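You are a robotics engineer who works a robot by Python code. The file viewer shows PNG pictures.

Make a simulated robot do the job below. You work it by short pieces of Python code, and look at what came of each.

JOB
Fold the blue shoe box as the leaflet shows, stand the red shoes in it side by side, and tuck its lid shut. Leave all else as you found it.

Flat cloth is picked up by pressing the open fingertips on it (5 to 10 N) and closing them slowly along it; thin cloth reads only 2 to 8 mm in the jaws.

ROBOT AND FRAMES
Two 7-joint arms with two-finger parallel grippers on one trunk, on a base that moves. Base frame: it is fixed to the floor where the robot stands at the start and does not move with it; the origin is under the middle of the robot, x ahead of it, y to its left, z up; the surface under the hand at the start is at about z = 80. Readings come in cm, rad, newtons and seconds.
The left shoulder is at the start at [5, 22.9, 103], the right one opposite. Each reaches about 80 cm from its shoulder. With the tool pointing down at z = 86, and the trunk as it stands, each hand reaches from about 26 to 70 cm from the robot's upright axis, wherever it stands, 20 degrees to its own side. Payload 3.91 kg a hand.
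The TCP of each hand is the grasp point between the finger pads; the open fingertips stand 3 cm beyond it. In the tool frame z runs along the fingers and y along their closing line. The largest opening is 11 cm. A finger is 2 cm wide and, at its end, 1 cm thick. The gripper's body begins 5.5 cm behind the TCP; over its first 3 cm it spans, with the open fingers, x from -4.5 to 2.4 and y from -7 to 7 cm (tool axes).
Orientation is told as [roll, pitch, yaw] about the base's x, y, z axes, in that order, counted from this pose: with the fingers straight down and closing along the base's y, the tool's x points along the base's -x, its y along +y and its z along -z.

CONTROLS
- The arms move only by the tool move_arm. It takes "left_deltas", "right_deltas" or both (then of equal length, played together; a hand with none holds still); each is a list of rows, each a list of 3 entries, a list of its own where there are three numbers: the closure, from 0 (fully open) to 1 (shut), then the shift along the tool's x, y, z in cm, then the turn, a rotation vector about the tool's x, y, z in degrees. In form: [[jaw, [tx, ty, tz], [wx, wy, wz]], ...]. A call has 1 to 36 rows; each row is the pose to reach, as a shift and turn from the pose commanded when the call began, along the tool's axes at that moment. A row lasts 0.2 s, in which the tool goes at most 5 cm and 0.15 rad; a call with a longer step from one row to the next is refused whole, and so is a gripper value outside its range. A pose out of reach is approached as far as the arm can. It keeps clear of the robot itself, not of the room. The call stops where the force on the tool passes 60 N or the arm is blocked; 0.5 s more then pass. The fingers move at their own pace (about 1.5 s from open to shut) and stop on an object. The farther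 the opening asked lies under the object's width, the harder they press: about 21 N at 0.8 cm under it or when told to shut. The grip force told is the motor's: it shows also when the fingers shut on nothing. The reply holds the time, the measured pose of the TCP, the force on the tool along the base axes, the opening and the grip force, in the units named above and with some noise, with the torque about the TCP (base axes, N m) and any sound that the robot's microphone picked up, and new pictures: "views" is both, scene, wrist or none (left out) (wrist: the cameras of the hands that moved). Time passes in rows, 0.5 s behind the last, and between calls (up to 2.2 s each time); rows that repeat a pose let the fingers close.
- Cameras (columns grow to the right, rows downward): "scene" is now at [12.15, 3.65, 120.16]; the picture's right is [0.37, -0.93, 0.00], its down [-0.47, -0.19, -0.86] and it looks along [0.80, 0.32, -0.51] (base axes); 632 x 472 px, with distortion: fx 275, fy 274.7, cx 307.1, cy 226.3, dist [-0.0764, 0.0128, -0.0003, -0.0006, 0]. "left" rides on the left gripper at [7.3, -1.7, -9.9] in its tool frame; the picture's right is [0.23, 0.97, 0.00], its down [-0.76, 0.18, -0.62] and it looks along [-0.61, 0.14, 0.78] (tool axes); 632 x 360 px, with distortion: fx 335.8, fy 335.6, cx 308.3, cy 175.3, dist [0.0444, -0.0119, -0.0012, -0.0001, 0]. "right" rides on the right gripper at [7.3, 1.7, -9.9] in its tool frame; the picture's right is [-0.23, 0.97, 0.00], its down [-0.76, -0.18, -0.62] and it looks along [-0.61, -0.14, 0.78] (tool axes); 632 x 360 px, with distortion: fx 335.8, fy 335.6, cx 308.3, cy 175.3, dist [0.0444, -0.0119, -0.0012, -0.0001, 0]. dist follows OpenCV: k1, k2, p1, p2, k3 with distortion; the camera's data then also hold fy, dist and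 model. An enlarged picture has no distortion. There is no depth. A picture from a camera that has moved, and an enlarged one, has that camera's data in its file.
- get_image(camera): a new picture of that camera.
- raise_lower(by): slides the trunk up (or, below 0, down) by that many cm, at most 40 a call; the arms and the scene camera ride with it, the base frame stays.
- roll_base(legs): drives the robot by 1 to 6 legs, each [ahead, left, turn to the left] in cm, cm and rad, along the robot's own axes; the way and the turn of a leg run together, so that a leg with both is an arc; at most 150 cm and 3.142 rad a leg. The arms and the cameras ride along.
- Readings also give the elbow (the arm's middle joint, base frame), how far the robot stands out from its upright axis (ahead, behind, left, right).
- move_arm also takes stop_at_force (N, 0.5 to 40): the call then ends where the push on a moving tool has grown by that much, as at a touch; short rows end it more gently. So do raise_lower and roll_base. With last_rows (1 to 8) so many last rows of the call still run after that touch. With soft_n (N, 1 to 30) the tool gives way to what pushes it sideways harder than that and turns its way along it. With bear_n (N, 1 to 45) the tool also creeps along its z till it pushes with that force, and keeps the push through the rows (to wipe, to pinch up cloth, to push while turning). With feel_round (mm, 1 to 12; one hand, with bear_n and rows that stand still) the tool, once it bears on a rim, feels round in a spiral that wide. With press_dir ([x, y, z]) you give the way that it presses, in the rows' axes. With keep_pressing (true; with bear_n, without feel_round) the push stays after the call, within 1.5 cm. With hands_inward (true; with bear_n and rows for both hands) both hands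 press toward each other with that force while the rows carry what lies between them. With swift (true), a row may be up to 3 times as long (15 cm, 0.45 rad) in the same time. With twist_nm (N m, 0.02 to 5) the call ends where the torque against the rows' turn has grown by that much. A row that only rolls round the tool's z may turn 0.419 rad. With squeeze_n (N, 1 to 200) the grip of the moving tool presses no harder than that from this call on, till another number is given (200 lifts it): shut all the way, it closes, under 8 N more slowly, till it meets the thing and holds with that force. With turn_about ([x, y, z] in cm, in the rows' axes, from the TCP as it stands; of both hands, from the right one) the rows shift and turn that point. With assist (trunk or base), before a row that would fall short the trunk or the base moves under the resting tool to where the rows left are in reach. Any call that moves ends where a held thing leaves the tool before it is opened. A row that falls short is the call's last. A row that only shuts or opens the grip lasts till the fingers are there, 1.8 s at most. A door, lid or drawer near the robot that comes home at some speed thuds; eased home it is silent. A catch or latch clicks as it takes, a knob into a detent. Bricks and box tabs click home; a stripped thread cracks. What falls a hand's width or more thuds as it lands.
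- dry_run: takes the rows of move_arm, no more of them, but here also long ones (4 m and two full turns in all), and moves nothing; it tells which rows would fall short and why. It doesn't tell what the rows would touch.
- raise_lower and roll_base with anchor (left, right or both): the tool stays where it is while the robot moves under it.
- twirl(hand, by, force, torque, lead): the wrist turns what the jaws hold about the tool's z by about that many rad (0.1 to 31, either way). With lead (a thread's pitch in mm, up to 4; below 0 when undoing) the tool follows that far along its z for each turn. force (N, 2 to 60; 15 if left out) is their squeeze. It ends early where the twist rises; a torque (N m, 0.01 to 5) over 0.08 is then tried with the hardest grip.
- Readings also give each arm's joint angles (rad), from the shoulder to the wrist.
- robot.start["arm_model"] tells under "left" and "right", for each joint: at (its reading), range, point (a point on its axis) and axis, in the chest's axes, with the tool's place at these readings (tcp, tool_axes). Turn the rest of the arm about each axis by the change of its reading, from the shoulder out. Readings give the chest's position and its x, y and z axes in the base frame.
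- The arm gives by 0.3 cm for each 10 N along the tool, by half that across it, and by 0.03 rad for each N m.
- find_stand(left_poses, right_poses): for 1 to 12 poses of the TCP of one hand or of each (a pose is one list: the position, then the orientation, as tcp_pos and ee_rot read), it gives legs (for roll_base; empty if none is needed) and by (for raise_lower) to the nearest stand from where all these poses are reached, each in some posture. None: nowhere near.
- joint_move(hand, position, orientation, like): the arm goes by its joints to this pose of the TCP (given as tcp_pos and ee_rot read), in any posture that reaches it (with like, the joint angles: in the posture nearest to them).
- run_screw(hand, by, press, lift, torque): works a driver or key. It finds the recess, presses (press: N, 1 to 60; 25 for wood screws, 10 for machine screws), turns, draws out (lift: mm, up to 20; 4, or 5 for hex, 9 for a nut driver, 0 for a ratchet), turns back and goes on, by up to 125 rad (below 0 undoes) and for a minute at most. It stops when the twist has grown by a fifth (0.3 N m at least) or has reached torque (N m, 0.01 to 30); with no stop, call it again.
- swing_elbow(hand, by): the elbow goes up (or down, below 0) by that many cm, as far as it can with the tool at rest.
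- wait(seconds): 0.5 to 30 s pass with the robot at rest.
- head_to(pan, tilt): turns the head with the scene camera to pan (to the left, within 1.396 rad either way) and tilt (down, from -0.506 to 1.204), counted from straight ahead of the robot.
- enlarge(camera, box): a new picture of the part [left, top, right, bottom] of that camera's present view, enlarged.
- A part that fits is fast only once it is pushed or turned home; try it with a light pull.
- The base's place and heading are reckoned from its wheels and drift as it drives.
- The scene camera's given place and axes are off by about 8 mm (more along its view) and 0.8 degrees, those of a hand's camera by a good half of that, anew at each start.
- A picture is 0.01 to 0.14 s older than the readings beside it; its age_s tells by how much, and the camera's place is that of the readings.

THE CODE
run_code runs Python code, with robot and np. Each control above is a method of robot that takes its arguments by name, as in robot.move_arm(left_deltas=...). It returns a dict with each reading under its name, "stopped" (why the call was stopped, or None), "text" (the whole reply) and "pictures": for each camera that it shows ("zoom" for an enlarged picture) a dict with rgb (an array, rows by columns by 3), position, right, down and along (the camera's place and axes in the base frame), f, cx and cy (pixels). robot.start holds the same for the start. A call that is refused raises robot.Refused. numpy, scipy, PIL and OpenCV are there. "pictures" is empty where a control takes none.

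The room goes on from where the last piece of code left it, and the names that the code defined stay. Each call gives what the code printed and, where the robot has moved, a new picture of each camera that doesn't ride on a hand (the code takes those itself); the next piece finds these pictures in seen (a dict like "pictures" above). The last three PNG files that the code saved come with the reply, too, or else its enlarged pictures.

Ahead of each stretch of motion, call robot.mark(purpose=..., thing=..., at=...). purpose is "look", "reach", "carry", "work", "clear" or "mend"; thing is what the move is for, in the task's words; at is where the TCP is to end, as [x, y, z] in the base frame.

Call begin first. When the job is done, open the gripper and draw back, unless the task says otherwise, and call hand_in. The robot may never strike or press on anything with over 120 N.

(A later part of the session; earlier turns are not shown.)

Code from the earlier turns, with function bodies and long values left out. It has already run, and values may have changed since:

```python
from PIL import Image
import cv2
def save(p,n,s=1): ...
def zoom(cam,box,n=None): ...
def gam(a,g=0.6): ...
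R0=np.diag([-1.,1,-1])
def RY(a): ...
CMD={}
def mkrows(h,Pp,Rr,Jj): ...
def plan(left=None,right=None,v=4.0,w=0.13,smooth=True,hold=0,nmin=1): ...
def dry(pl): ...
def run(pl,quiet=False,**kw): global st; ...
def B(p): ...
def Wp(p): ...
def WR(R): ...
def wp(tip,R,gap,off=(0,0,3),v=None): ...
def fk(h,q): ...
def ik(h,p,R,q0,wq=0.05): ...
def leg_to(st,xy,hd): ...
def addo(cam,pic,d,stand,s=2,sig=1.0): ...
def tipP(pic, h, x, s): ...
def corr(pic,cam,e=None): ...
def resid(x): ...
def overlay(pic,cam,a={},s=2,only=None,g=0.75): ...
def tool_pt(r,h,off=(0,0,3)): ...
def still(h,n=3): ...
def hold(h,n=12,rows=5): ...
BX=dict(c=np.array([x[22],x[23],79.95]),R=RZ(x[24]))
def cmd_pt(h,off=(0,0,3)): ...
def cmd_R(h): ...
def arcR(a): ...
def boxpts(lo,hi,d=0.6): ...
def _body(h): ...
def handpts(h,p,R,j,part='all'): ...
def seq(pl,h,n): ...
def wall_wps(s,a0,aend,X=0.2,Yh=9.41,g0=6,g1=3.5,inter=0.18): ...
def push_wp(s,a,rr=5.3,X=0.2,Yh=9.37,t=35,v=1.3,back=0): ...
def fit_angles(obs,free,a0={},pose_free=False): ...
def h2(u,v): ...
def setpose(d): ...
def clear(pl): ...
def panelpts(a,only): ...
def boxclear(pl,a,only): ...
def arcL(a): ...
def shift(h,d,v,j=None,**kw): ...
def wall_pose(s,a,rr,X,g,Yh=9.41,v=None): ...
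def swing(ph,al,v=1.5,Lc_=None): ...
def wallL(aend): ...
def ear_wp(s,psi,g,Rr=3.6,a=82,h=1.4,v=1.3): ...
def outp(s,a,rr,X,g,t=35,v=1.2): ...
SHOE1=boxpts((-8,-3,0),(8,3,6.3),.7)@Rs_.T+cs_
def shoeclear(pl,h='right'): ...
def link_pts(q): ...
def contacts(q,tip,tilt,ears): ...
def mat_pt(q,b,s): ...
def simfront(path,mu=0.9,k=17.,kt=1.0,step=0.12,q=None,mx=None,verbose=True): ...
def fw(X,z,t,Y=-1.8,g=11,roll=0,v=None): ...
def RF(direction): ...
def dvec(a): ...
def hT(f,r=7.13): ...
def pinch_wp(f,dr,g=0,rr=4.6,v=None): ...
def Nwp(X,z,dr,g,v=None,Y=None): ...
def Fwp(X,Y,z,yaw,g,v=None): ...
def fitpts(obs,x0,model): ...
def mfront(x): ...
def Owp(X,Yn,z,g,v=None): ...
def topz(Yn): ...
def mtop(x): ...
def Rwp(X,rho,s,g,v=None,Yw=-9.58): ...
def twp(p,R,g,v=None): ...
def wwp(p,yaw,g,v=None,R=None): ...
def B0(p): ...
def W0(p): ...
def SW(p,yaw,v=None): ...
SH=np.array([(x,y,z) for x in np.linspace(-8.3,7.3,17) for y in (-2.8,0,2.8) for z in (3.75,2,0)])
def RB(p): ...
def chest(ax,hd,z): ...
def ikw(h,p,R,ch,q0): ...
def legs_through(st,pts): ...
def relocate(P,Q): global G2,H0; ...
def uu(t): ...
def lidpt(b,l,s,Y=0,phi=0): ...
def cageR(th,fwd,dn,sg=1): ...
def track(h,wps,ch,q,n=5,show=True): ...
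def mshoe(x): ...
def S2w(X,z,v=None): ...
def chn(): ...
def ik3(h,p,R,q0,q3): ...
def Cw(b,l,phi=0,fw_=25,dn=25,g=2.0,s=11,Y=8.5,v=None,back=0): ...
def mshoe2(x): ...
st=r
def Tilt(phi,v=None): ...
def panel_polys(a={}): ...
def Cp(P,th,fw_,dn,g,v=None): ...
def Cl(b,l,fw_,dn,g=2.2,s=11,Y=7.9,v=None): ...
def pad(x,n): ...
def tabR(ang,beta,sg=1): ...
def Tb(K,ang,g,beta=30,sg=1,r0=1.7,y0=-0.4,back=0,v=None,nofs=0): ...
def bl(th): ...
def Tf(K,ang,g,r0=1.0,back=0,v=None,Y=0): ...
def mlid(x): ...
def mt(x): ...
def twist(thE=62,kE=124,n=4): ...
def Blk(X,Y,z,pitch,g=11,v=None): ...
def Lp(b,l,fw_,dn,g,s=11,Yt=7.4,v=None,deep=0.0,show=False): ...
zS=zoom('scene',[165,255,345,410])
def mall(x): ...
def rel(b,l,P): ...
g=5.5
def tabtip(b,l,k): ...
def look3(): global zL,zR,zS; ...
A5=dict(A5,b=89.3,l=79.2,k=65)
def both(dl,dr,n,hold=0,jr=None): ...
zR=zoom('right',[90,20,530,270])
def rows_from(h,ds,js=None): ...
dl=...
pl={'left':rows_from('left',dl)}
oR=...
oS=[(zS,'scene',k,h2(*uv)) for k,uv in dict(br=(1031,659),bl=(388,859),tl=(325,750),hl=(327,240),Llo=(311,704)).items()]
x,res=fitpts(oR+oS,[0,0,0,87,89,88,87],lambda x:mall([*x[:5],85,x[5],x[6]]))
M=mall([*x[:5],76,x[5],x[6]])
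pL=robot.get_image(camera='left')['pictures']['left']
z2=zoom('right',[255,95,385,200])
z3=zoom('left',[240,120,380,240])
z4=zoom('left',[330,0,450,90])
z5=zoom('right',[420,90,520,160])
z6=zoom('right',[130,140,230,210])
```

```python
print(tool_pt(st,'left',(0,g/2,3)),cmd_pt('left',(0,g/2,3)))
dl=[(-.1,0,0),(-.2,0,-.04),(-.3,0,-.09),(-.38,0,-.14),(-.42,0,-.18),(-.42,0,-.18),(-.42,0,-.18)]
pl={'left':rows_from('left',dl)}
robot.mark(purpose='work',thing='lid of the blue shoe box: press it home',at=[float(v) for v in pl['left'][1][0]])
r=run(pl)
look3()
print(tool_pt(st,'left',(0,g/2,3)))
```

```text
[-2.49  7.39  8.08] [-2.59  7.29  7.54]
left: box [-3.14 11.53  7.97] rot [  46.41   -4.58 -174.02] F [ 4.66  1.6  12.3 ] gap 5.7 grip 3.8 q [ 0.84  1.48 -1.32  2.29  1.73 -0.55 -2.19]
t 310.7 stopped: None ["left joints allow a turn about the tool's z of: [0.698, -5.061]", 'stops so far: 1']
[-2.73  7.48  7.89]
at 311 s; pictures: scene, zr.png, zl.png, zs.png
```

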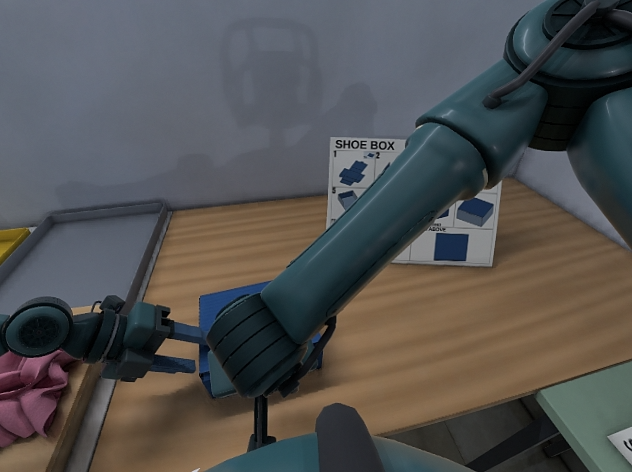

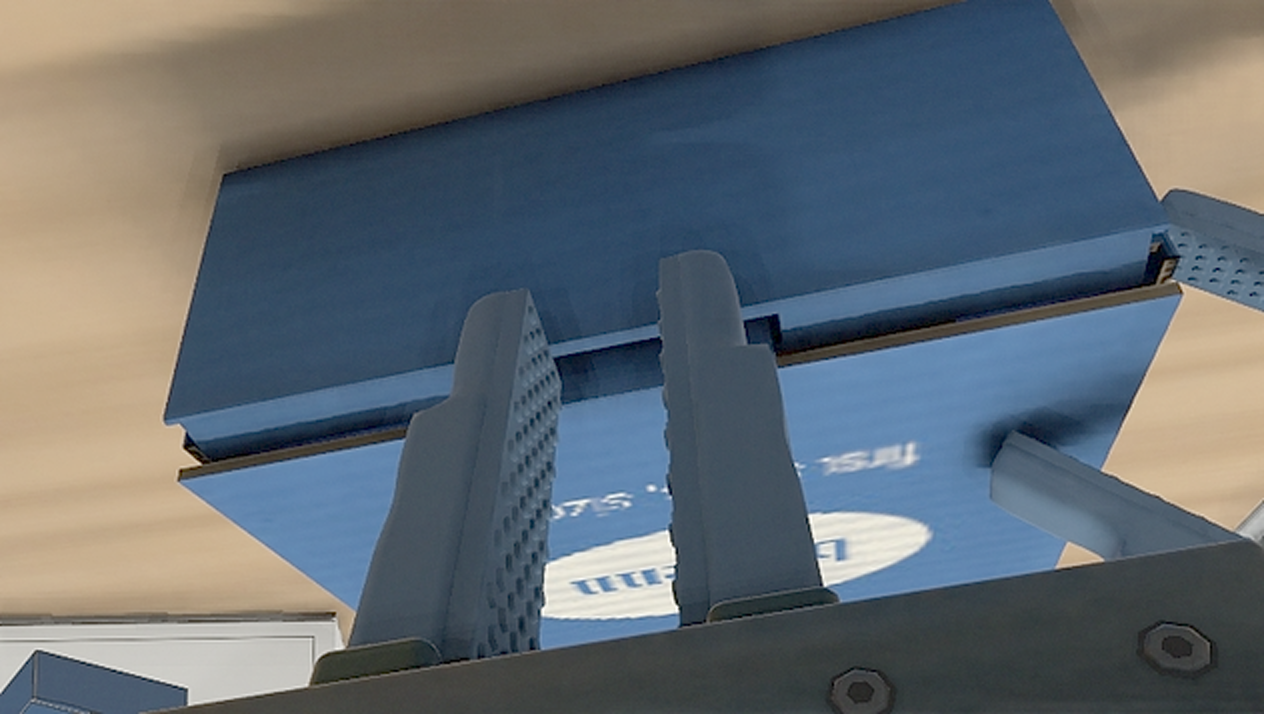

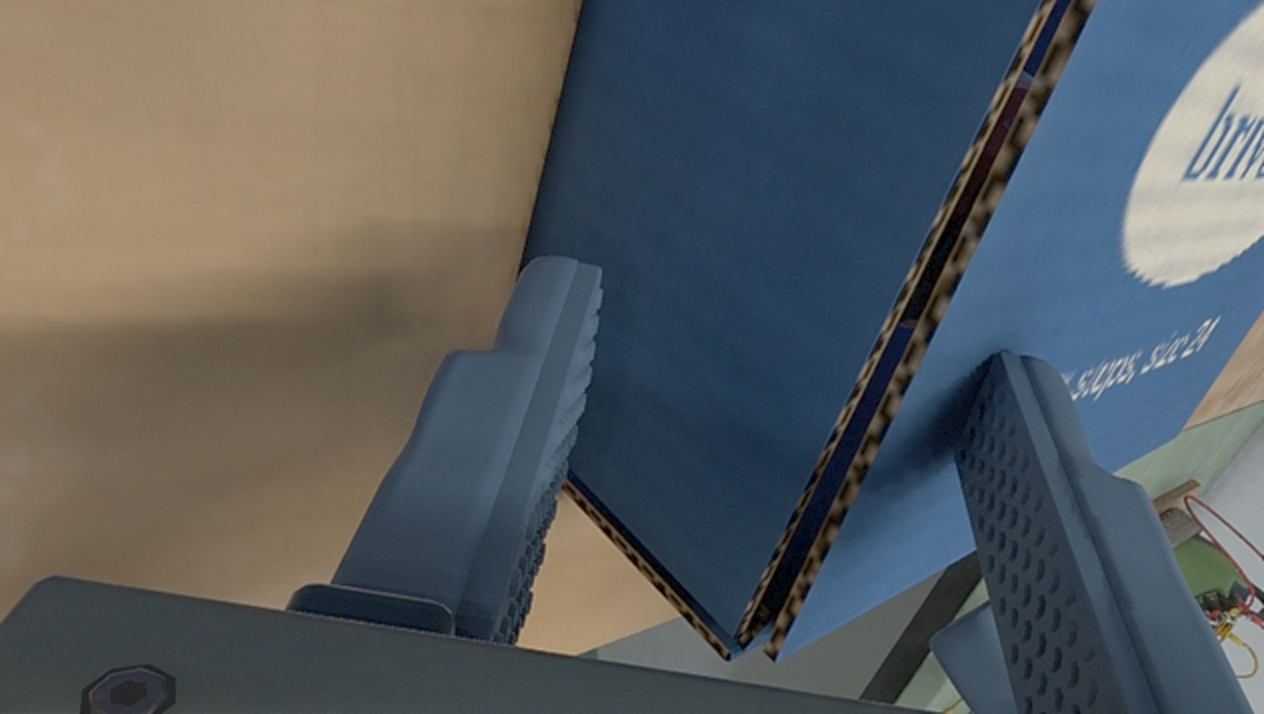

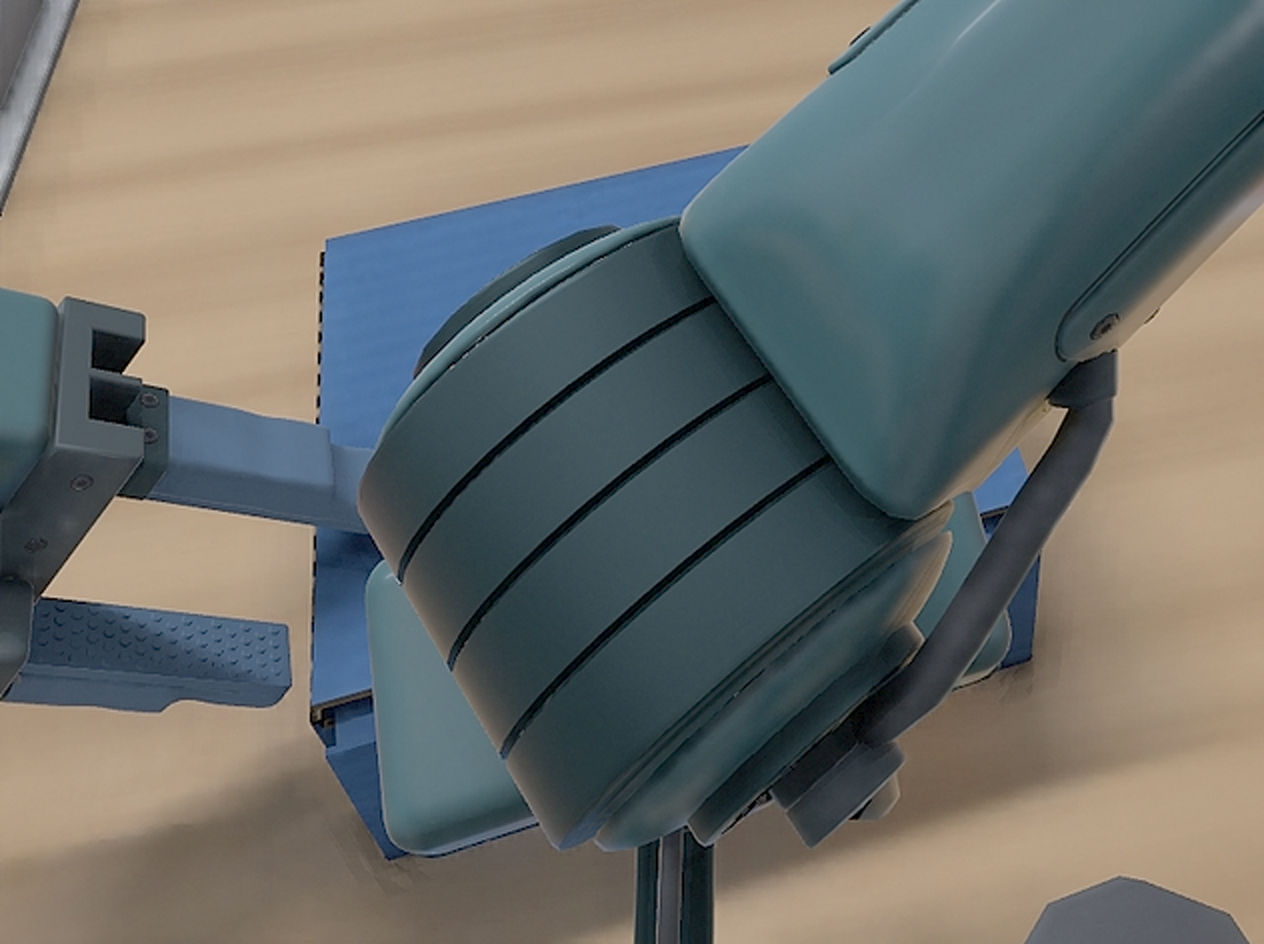

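```python
p0,R_,j0=CMD['left']
def rel_wp(d,j,v=None):
    x=[p0+BX['R']@np.array(d,float),R_,j];return x+[v] if v else x
WLb=[rel_wp((0.3,0.1,1.2),j0,.4),rel_wp((0.8,0.8,4.5),j0,1.2),rel_wp((3,3.5,11),0.2,2),rel_wp((5,6,17),0,2)]
pl=plan(left=WLb,v=2);clear(pl);dry(pl)
A6=dict(A5,b=89,l=89.2,k=78);boxclear(pl,A6,['l','sL','b'])
q=track('left',[CMD['left']]+WLb,chn(),st['left_joint angles'])
```

```text
hand-hand [ 6.9  7.   7.1  7.3  7.8  8.2  8.7  8.9  9.5 10.2 11.3 12.5 13.8 15. ] 
lowest L,R [2.82 8.07] left to neighbour 2.7
14 rows: every row is in reach
left to ['l', 'sL', 'b'] [ 0.2  0.1  0.6  1.2  1.9  2.1  2.9  4.3  6.   7.7  9.4 11.  12.7 14.3]
   [ 0.86  1.48 -1.3   2.3   1.74 -0.6  -2.17] 0.0 [-26.  44.  31.] [-10.  20.  22.]
   [ 0.92  1.53 -1.24  2.32  1.84 -0.68 -2.19] 0.0 [-27.  44.  32.] [-10.  20.  25.]
   [ 1.04  1.61 -1.12  2.27  2.08 -0.88 -2.27] 0.0 [-29.  45.  34.] [-8. 23. 32.]
   [ 1.14  1.63 -1.01  2.16  2.22 -1.08 -2.28] 0.0 [-30.  45.  35.] [-6. 26. 38.]
at 311 s; pictures: scene
```

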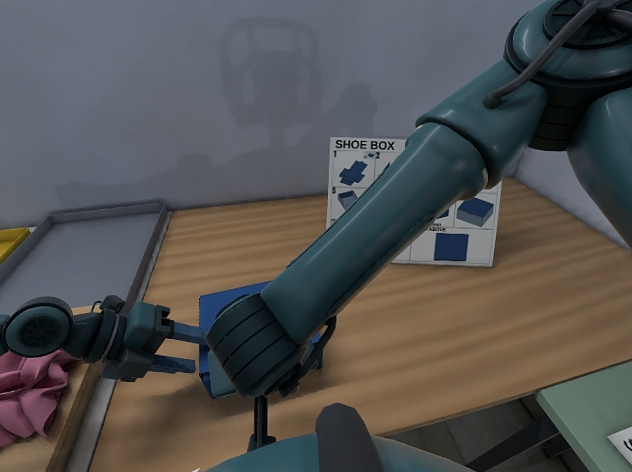

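```python
robot.mark(purpose='clear',thing='lid of the blue shoe box',at=[float(v) for v in WLb[-1][0]])
r=run(pl)
zR=zoom('right',[90,20,530,270]);Image.fromarray(cv2.resize(gam(zR['rgb'],0.55),None,fx=2,fy=2,interpolation=cv2.INTER_CUBIC)).save('zr.png')
pL=robot.get_image(camera='left')['pictures']['left'];Image.fromarray(cv2.resize(gam(pL['rgb'],0.7),None,fx=2,fy=2,interpolation=cv2.INTER_CUBIC)).save('l.png')
zS=zoom('scene',[165,255,345,410]);Image.fromarray(cv2.resize(gam(zS['rgb'],0.6),None,fx=2,fy=2,interpolation=cv2.INTER_CUBIC)).save('zs.png')
```

```text
left: box [ 1.71 17.38 24.37] rot [  44.86   -5.33 -174.76] F [ 1.02 -1.1  -0.1 ] gap 10.99 grip 0.2 q [ 1.11  1.62 -0.98  2.16  2.22 -1.09 -2.28]
t 314.5 stopped: None ["left joints allow a turn about the tool's z of: [0.698, -5.236]", 'stops so far: 1']
at 315 s; pictures: scene, zr.png, l.png, zs.png
```

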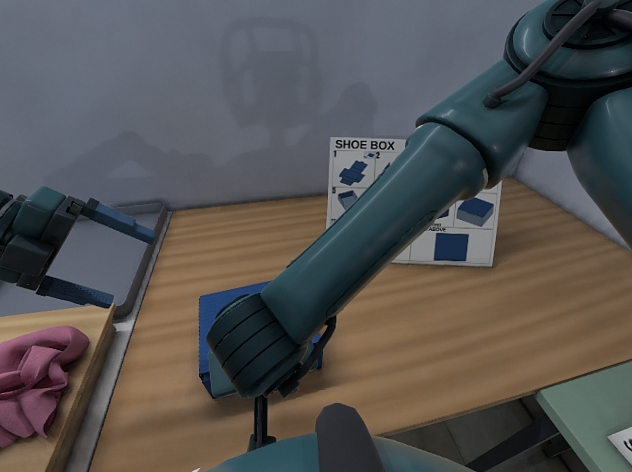

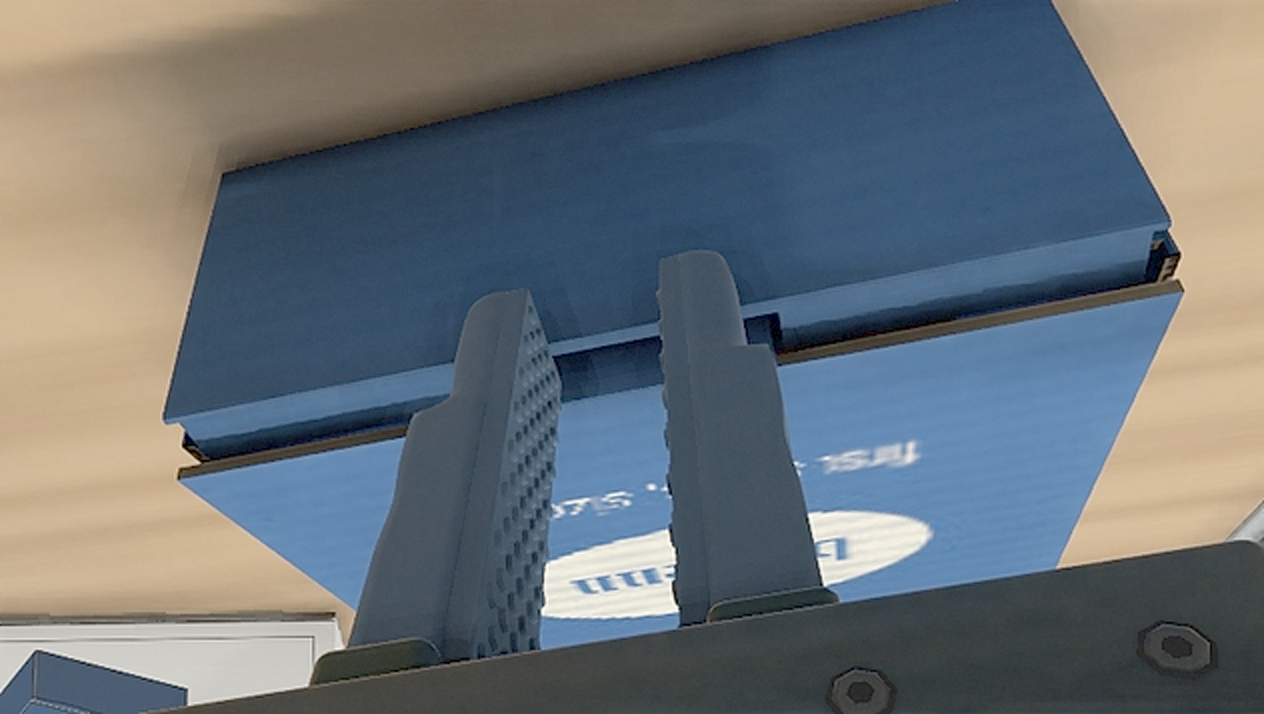

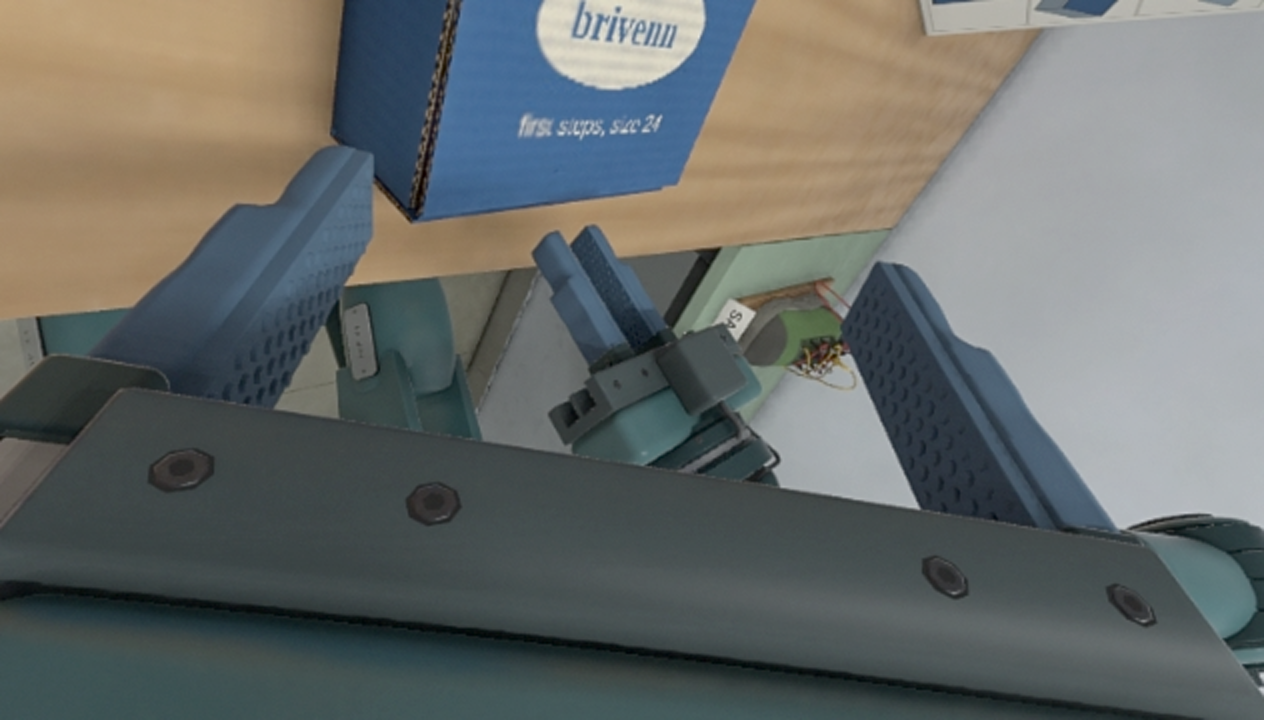

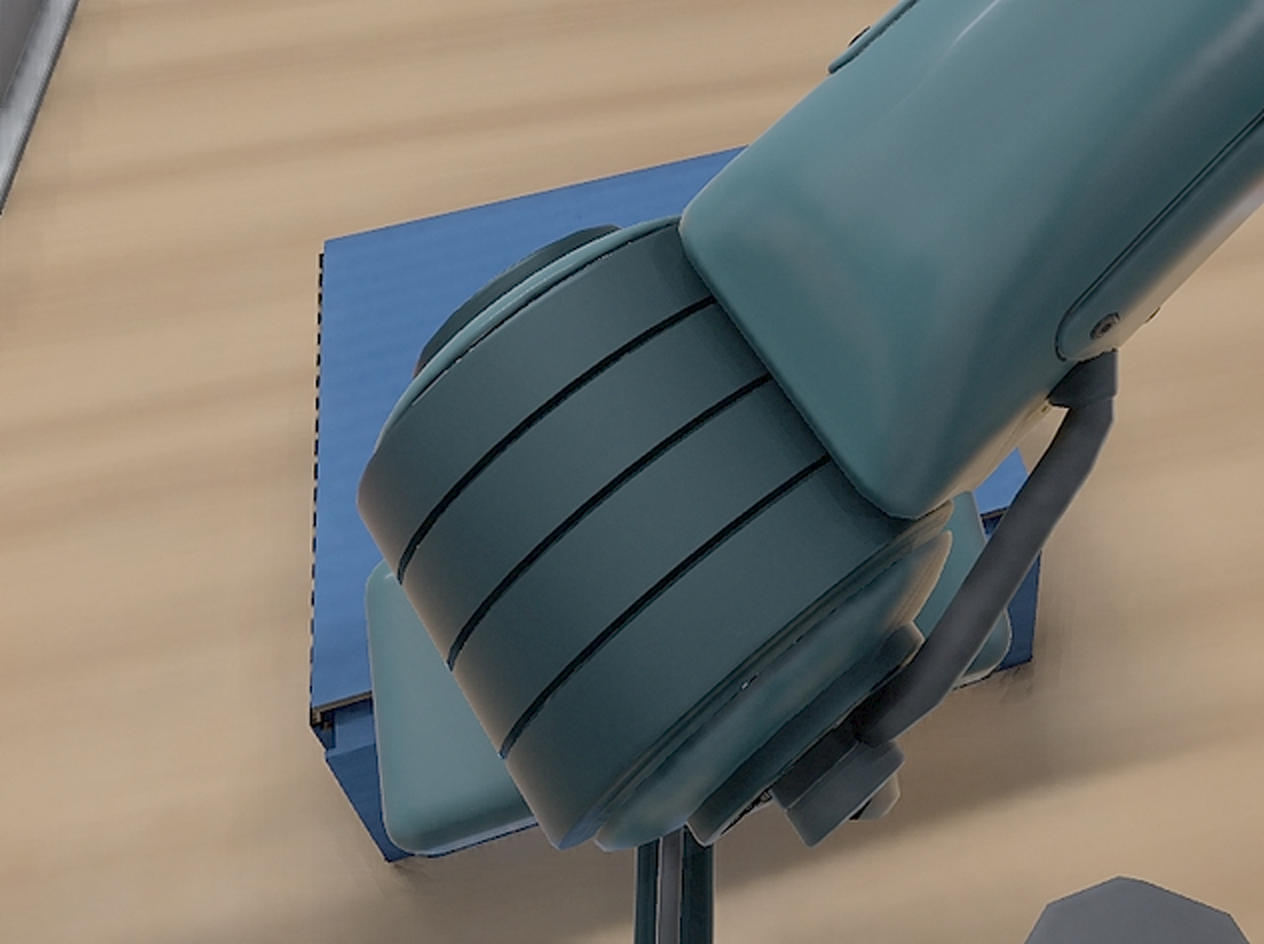

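```python
def Prs(X,z,v=None): return wp((X,0.1,z),RY(-20)@R0,2.0,off=(1,0,3),v=v)   # rear (lowest) edge of the tips
print(cmd_pt('right',(1,0,3)),cmd_pt('right',(-1,0,3)))
WP_=[Prs(-9.8,9.1,.5),Prs(-7.6,9.3,.5),Prs(-6.4,8.8,.4),Prs(-6.4,8.35,.2),Prs(-6.55,7.2,.12)]
pl=plan(right=WP_,v=.5,hold=1)
for p_,R_,j in zip(*pl['right'][2]): print(B(p_+R_@[1,0,3]),end=' ')
boxclear(pl,A6,['l']);dry(pl)
robot.mark(purpose='work',thing='lid of the blue shoe box: press it home over its tab',at=[float(v) for v in WP_[-1][0]])
r=run(pl,stop_at_force=17)
print(tool_pt(st,'right',(1,0,3)))
zR=zoom('right',[60,0,560,270]);Image.fromarray(cv2.resize(gam(zR['rgb'],0.55),None,fx=2,fy=2,interpolation=cv2.INTER_CUBIC)).save('zr.png')
zS=zoom('scene',[165,255,345,410]);Image.fromarray(cv2.resize(gam(zS['rgb'],0.6),None,fx=2,fy=2,interpolation=cv2.INTER_CUBIC)).save('zs.png')
```

```text
[-10.86  -0.01   8.08] [-8.98  0.    8.76]
[-10.54   0.02   8.53] [-10.19   0.06   8.9 ] [-9.8  0.1  9.1] [-9.35  0.13  9.18] [-8.84  0.13  9.23] [-8.32  0.11  9.28] [-7.82  0.1   9.3 ] [-7.38  0.1   9.28] [-6.91  0.1   9.15] [-6.52  0.1   8.96] [-6.4   0.1   8.77] [-6.4   0.1   8.57] [-6.4   0.1   8.37] [-6.4   0.1   8.22] [-6.41  0.1   8.07] [-6.41  0.1   7.92] [-6.43  0.1   7.79] [-6.44  0.1   7.66] [-6.46  0.1   7.54] [-6.48  0.1   7.43] [-6.5   0.1   7.34] [-6.52  0.1   7.26] [-6.55  0.1   7.2 ] right to ['l'] [1.8 1.8 1.9 1.8 1.7 1.5 1.4 1.3 1.2 1.  0.8 0.6 0.5 0.3 0.2 0.1 0.2 0.1 0.1 0.  0.  0.1 0.2]
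24 rows: every row is in reach
right: box [-6.52  0.03 11.29] rot [ -0.4  -20.45  -0.12] F [-0.37 -1.25  4.2 ] gap 1.97 grip 0.0 q [ 2.   -0.11 -2.03  1.97 -1.73  1.02 -1.31]
t 319.4 stopped: stopped in row 22 (right hand): the force on the tool changed by as much as was asked; the commanded pose now lies on the row's line, as far along as the tool got ["right joints allow a turn about the tool's z of: [4.887, -1.571]", 'stops so far: 1', "stopped in row 22 (right hand): the force on the tool changed by as much as was asked; the commanded pose now lies on the row's line, as far along as the tool got"]
[-6.4   0.01  8.13]
at 319 s; pictures: scene, zr.png, zs.png
```

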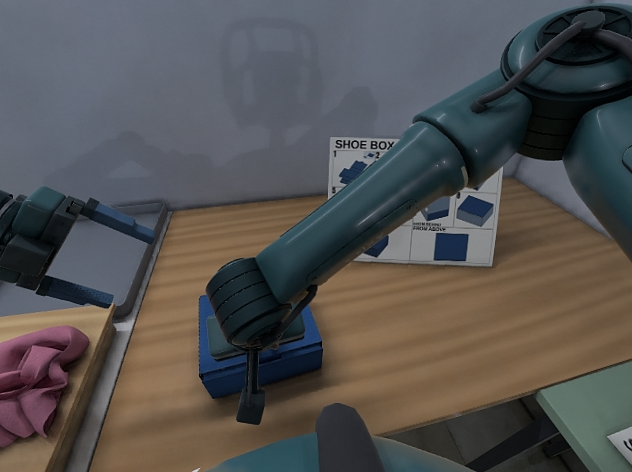

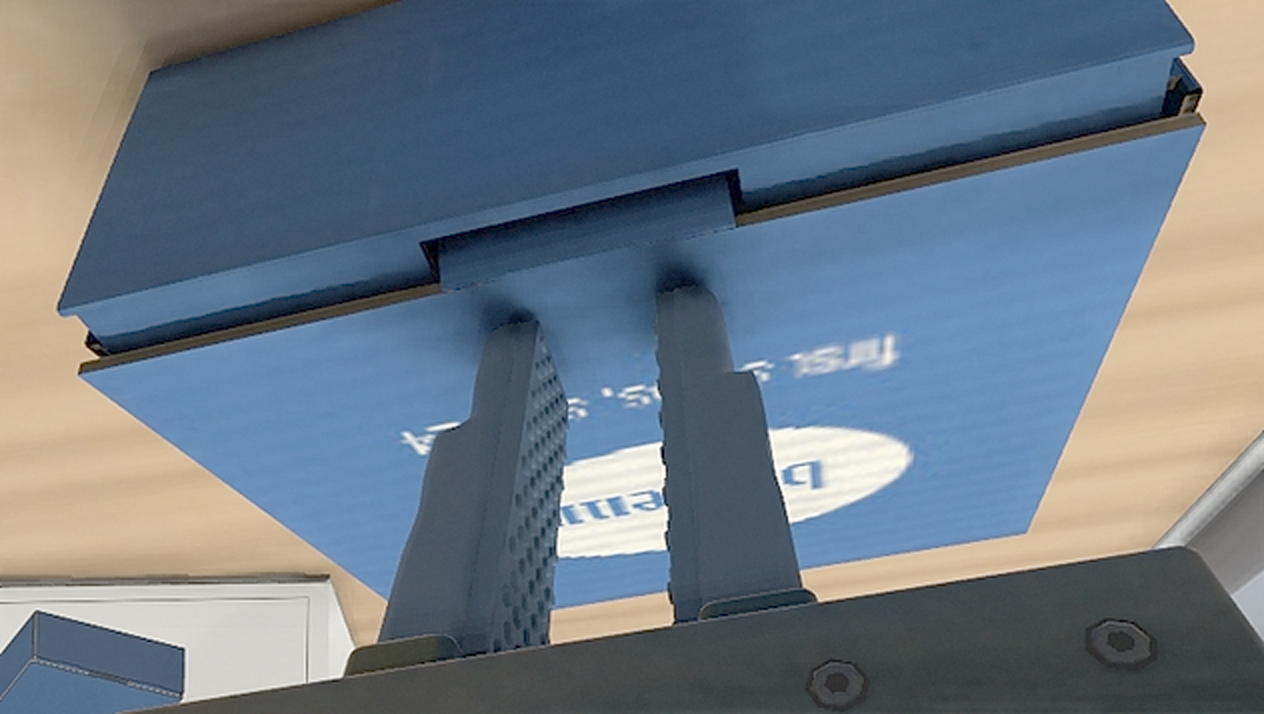

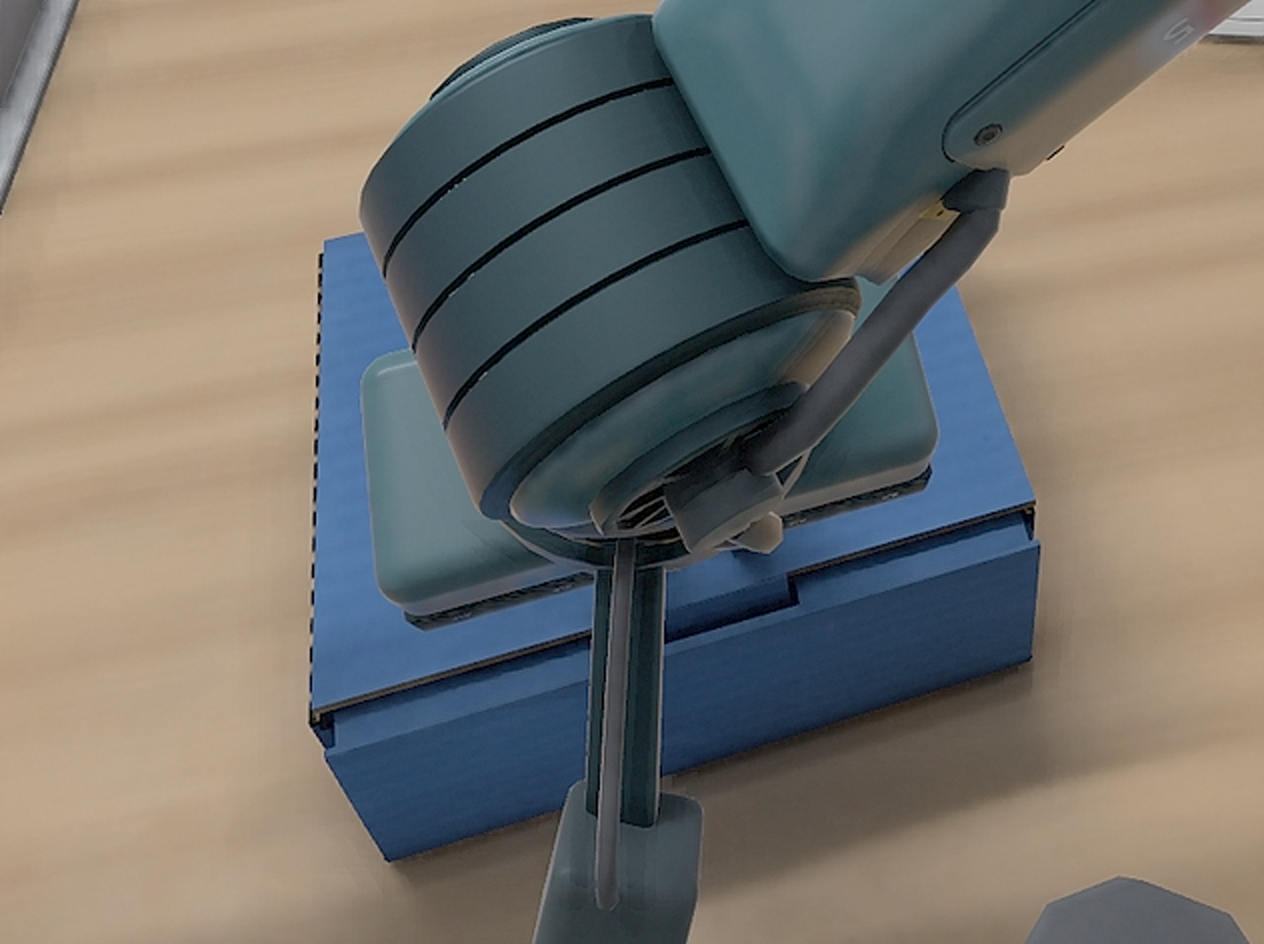

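```python
p0,R_,j0=CMD['right']
WRb=[rel_wp((0,0,1.5),j0,.6),rel_wp((0,-2,6),.55,1.6),rel_wp((-1,-9,11),.15,2.5),rel_wp((-3,-18,13),0,2.5)]
pl=plan(right=WRb,v=2.5,hold=1);clear(pl);dry(pl);boxclear(pl,A6,['l','sR','f'])
q=track('right',[CMD['right']]+WRb,chn(),st['right_joint angles'])
P_=np.array([B0(p) for p in handpts('right',*WRb[-1][:3])]);print('hand extent in BX0',P_.min(0),P_.max(0))
```

```text
hand-hand [11.6 11.5 11.3 11.1 11.1 11.4 12.4 14.2 15.8 17.5 19.4 21.5 23.8] 
lowest L,R [17.73  8.51] left to neighbour 8.3
14 rows: every row is in reach
right to ['l', 'sR', 'f'] [ 0.6  1.3  2.2  3.5  5.2  6.7  8.3  9.8 11.  11.8 12.4 13.  13.4]
   [ 2.03 -0.09 -2.    1.98 -1.69  1.04 -1.34] 0.0 [-17. -32.  47.] [-18.  -6.  31.]
   [ 2.11  0.02 -1.93  2.03 -1.59  1.08 -1.44] 0.0 [-19. -35.  49.] [-18.  -8.  35.]
   [ 2.21  0.3  -1.9   2.17 -1.49  1.12 -1.62] 0.0 [-23. -43.  51.] [-18. -15.  40.]
   [ 2.28  0.65 -1.96  2.31 -1.46  1.17 -1.84] 0.0 [-29. -52.  50.] [-19. -24.  42.]
hand extent in BX0 [-26.46 -31.19  21.09] [ -9.63 -16.61  47.38]
at 319 s; pictures: scene
```

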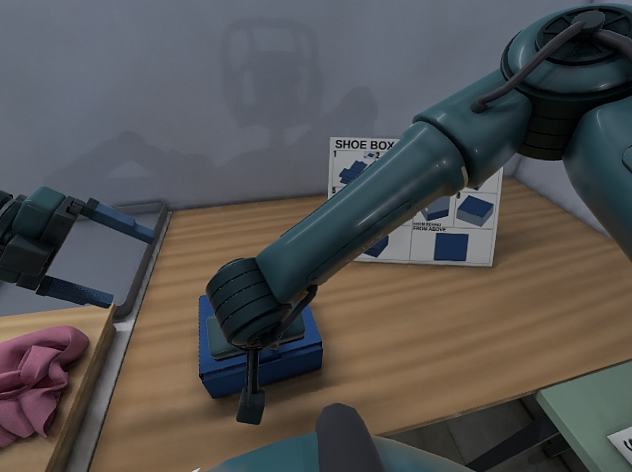

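```python
robot.mark(purpose='clear',thing='blue shoe box',at=[float(v) for v in WRb[-1][0]])
r=run(pl)
zS=zoom('scene',[165,255,345,410]);Image.fromarray(cv2.resize(gam(zS['rgb'],0.6),None,fx=2,fy=2,interpolation=cv2.INTER_CUBIC)).save('zs.png')
ps=robot.get_image(camera='scene')['pictures']['scene'];Image.fromarray(cv2.resize(gam(ps['rgb'],0.75),None,fx=2,fy=2,interpolation=cv2.INTER_CUBIC)).save('s.png')
save(robot.start['pictures']['scene'],'s0.png',2) if 'scene' in robot.start.get('pictures',{}) else None
```

```text
right: box [ -9.28 -17.95  24.18] rot [ -0.   -20.    -0.17] F [-0.05 -0.51  0.2 ] gap 10.98 grip 0.0 q [ 2.27  0.65 -1.96  2.3  -1.45  1.16 -1.85]
t 322.6 stopped: None ["right joints allow a turn about the tool's z of: [5.236, -1.047]", 'stops so far: 1']
at 323 s; pictures: scene, zs.png, s.png, s0.png
```

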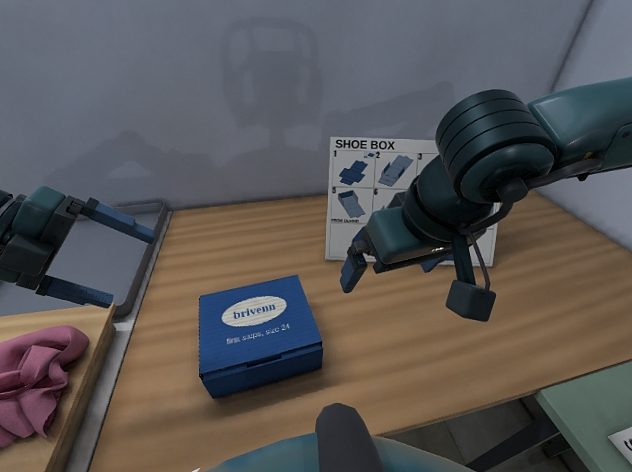

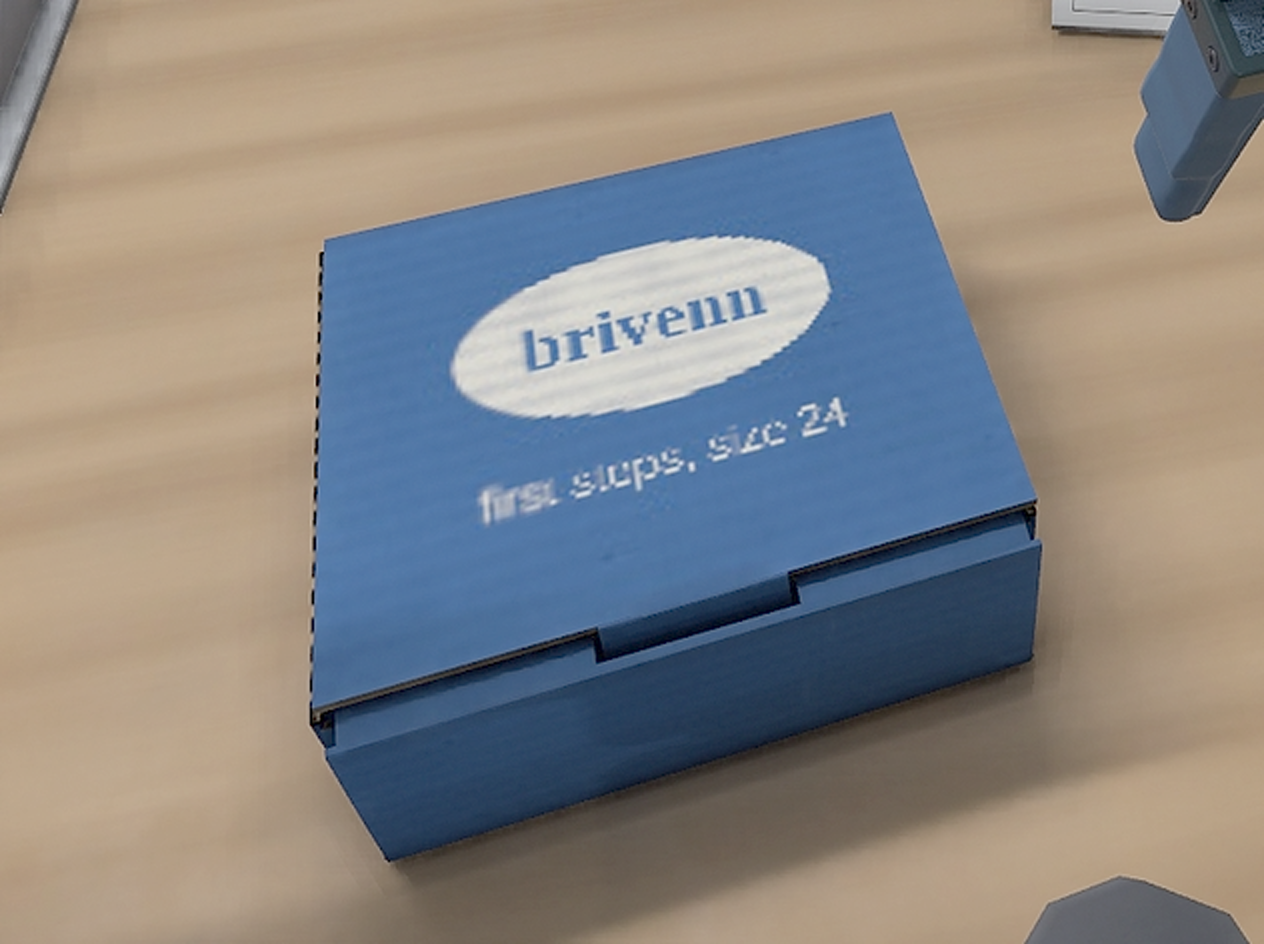

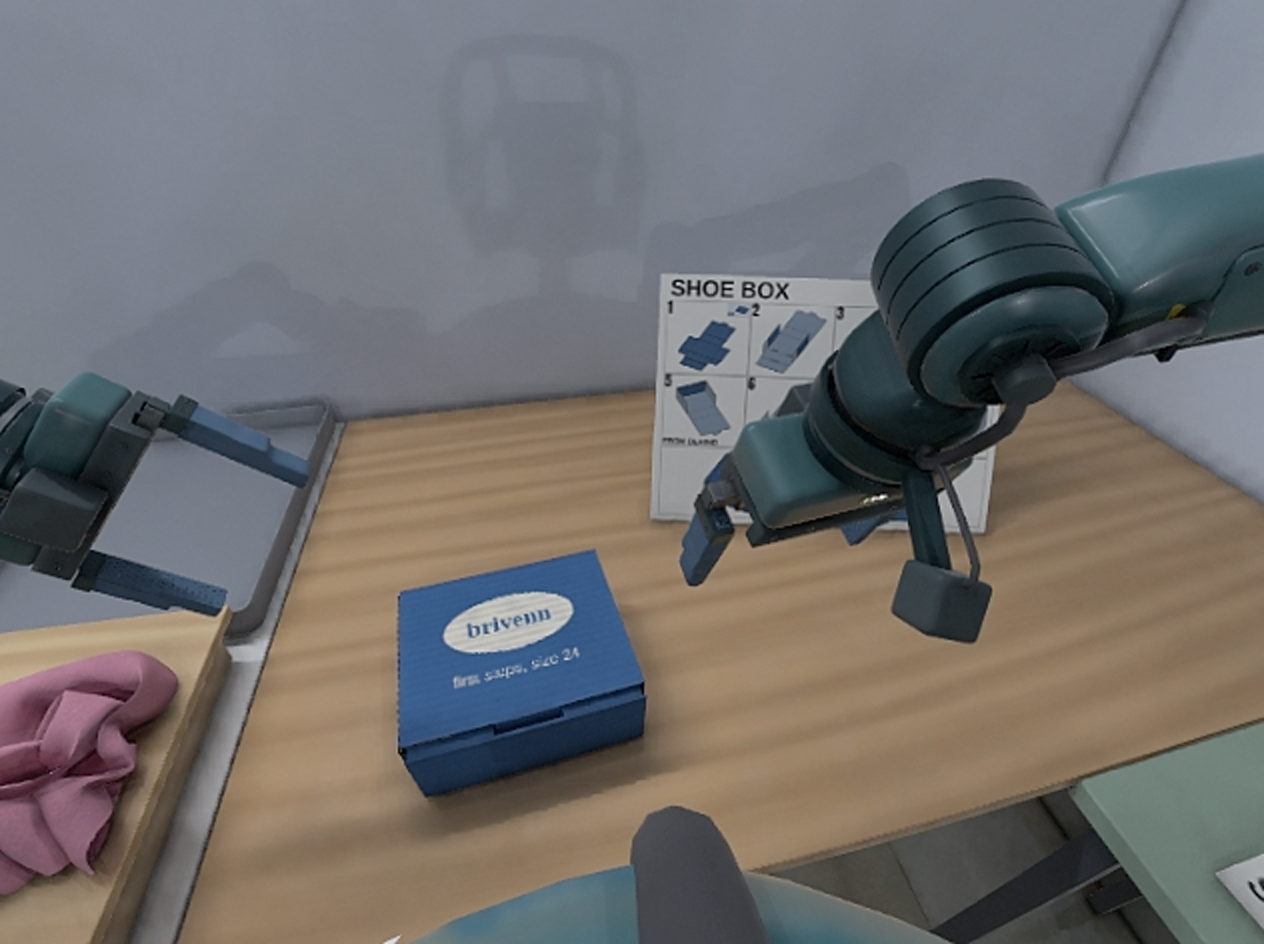

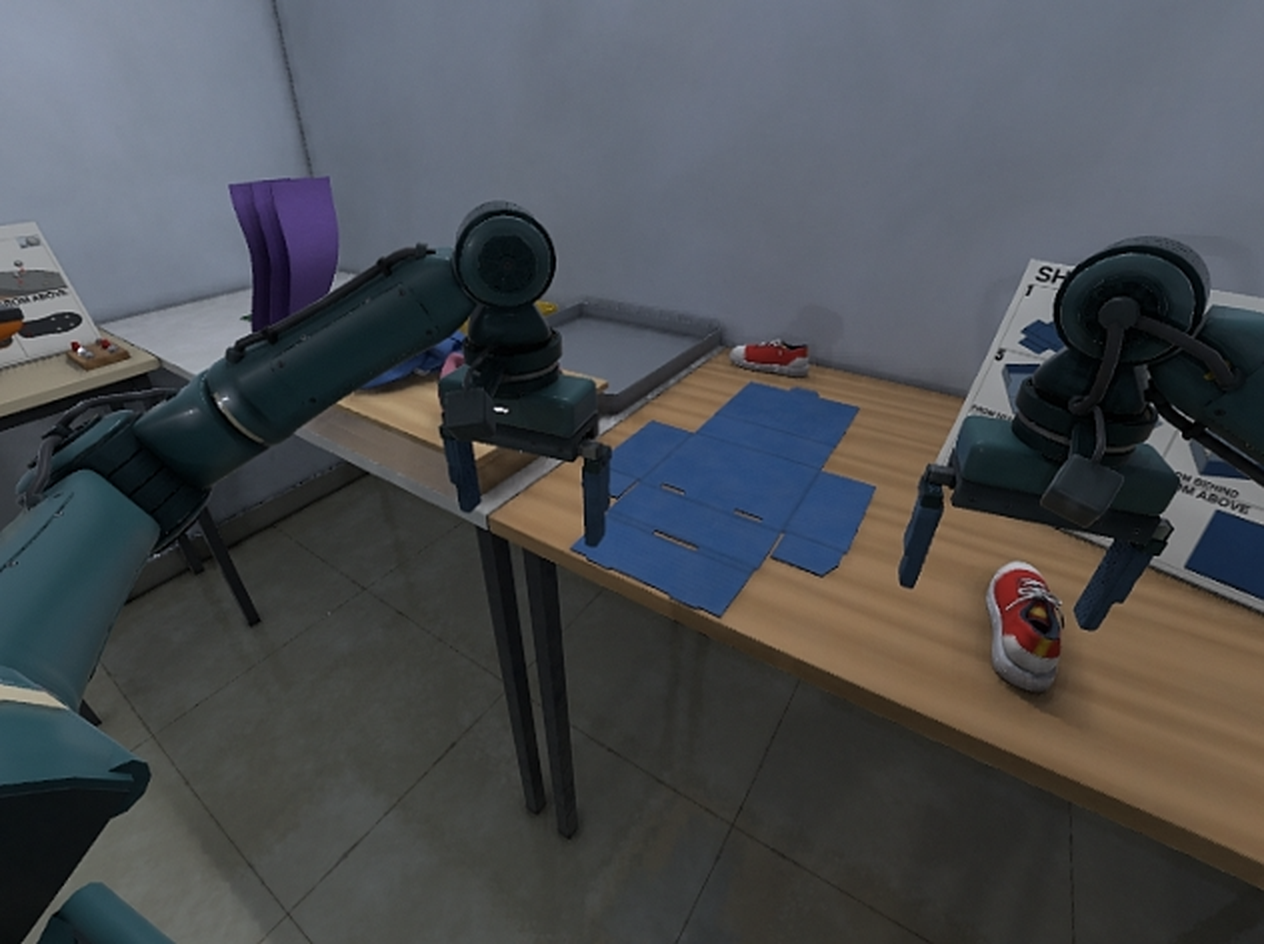

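Request:
hand_in()

```text
Handed in.
```

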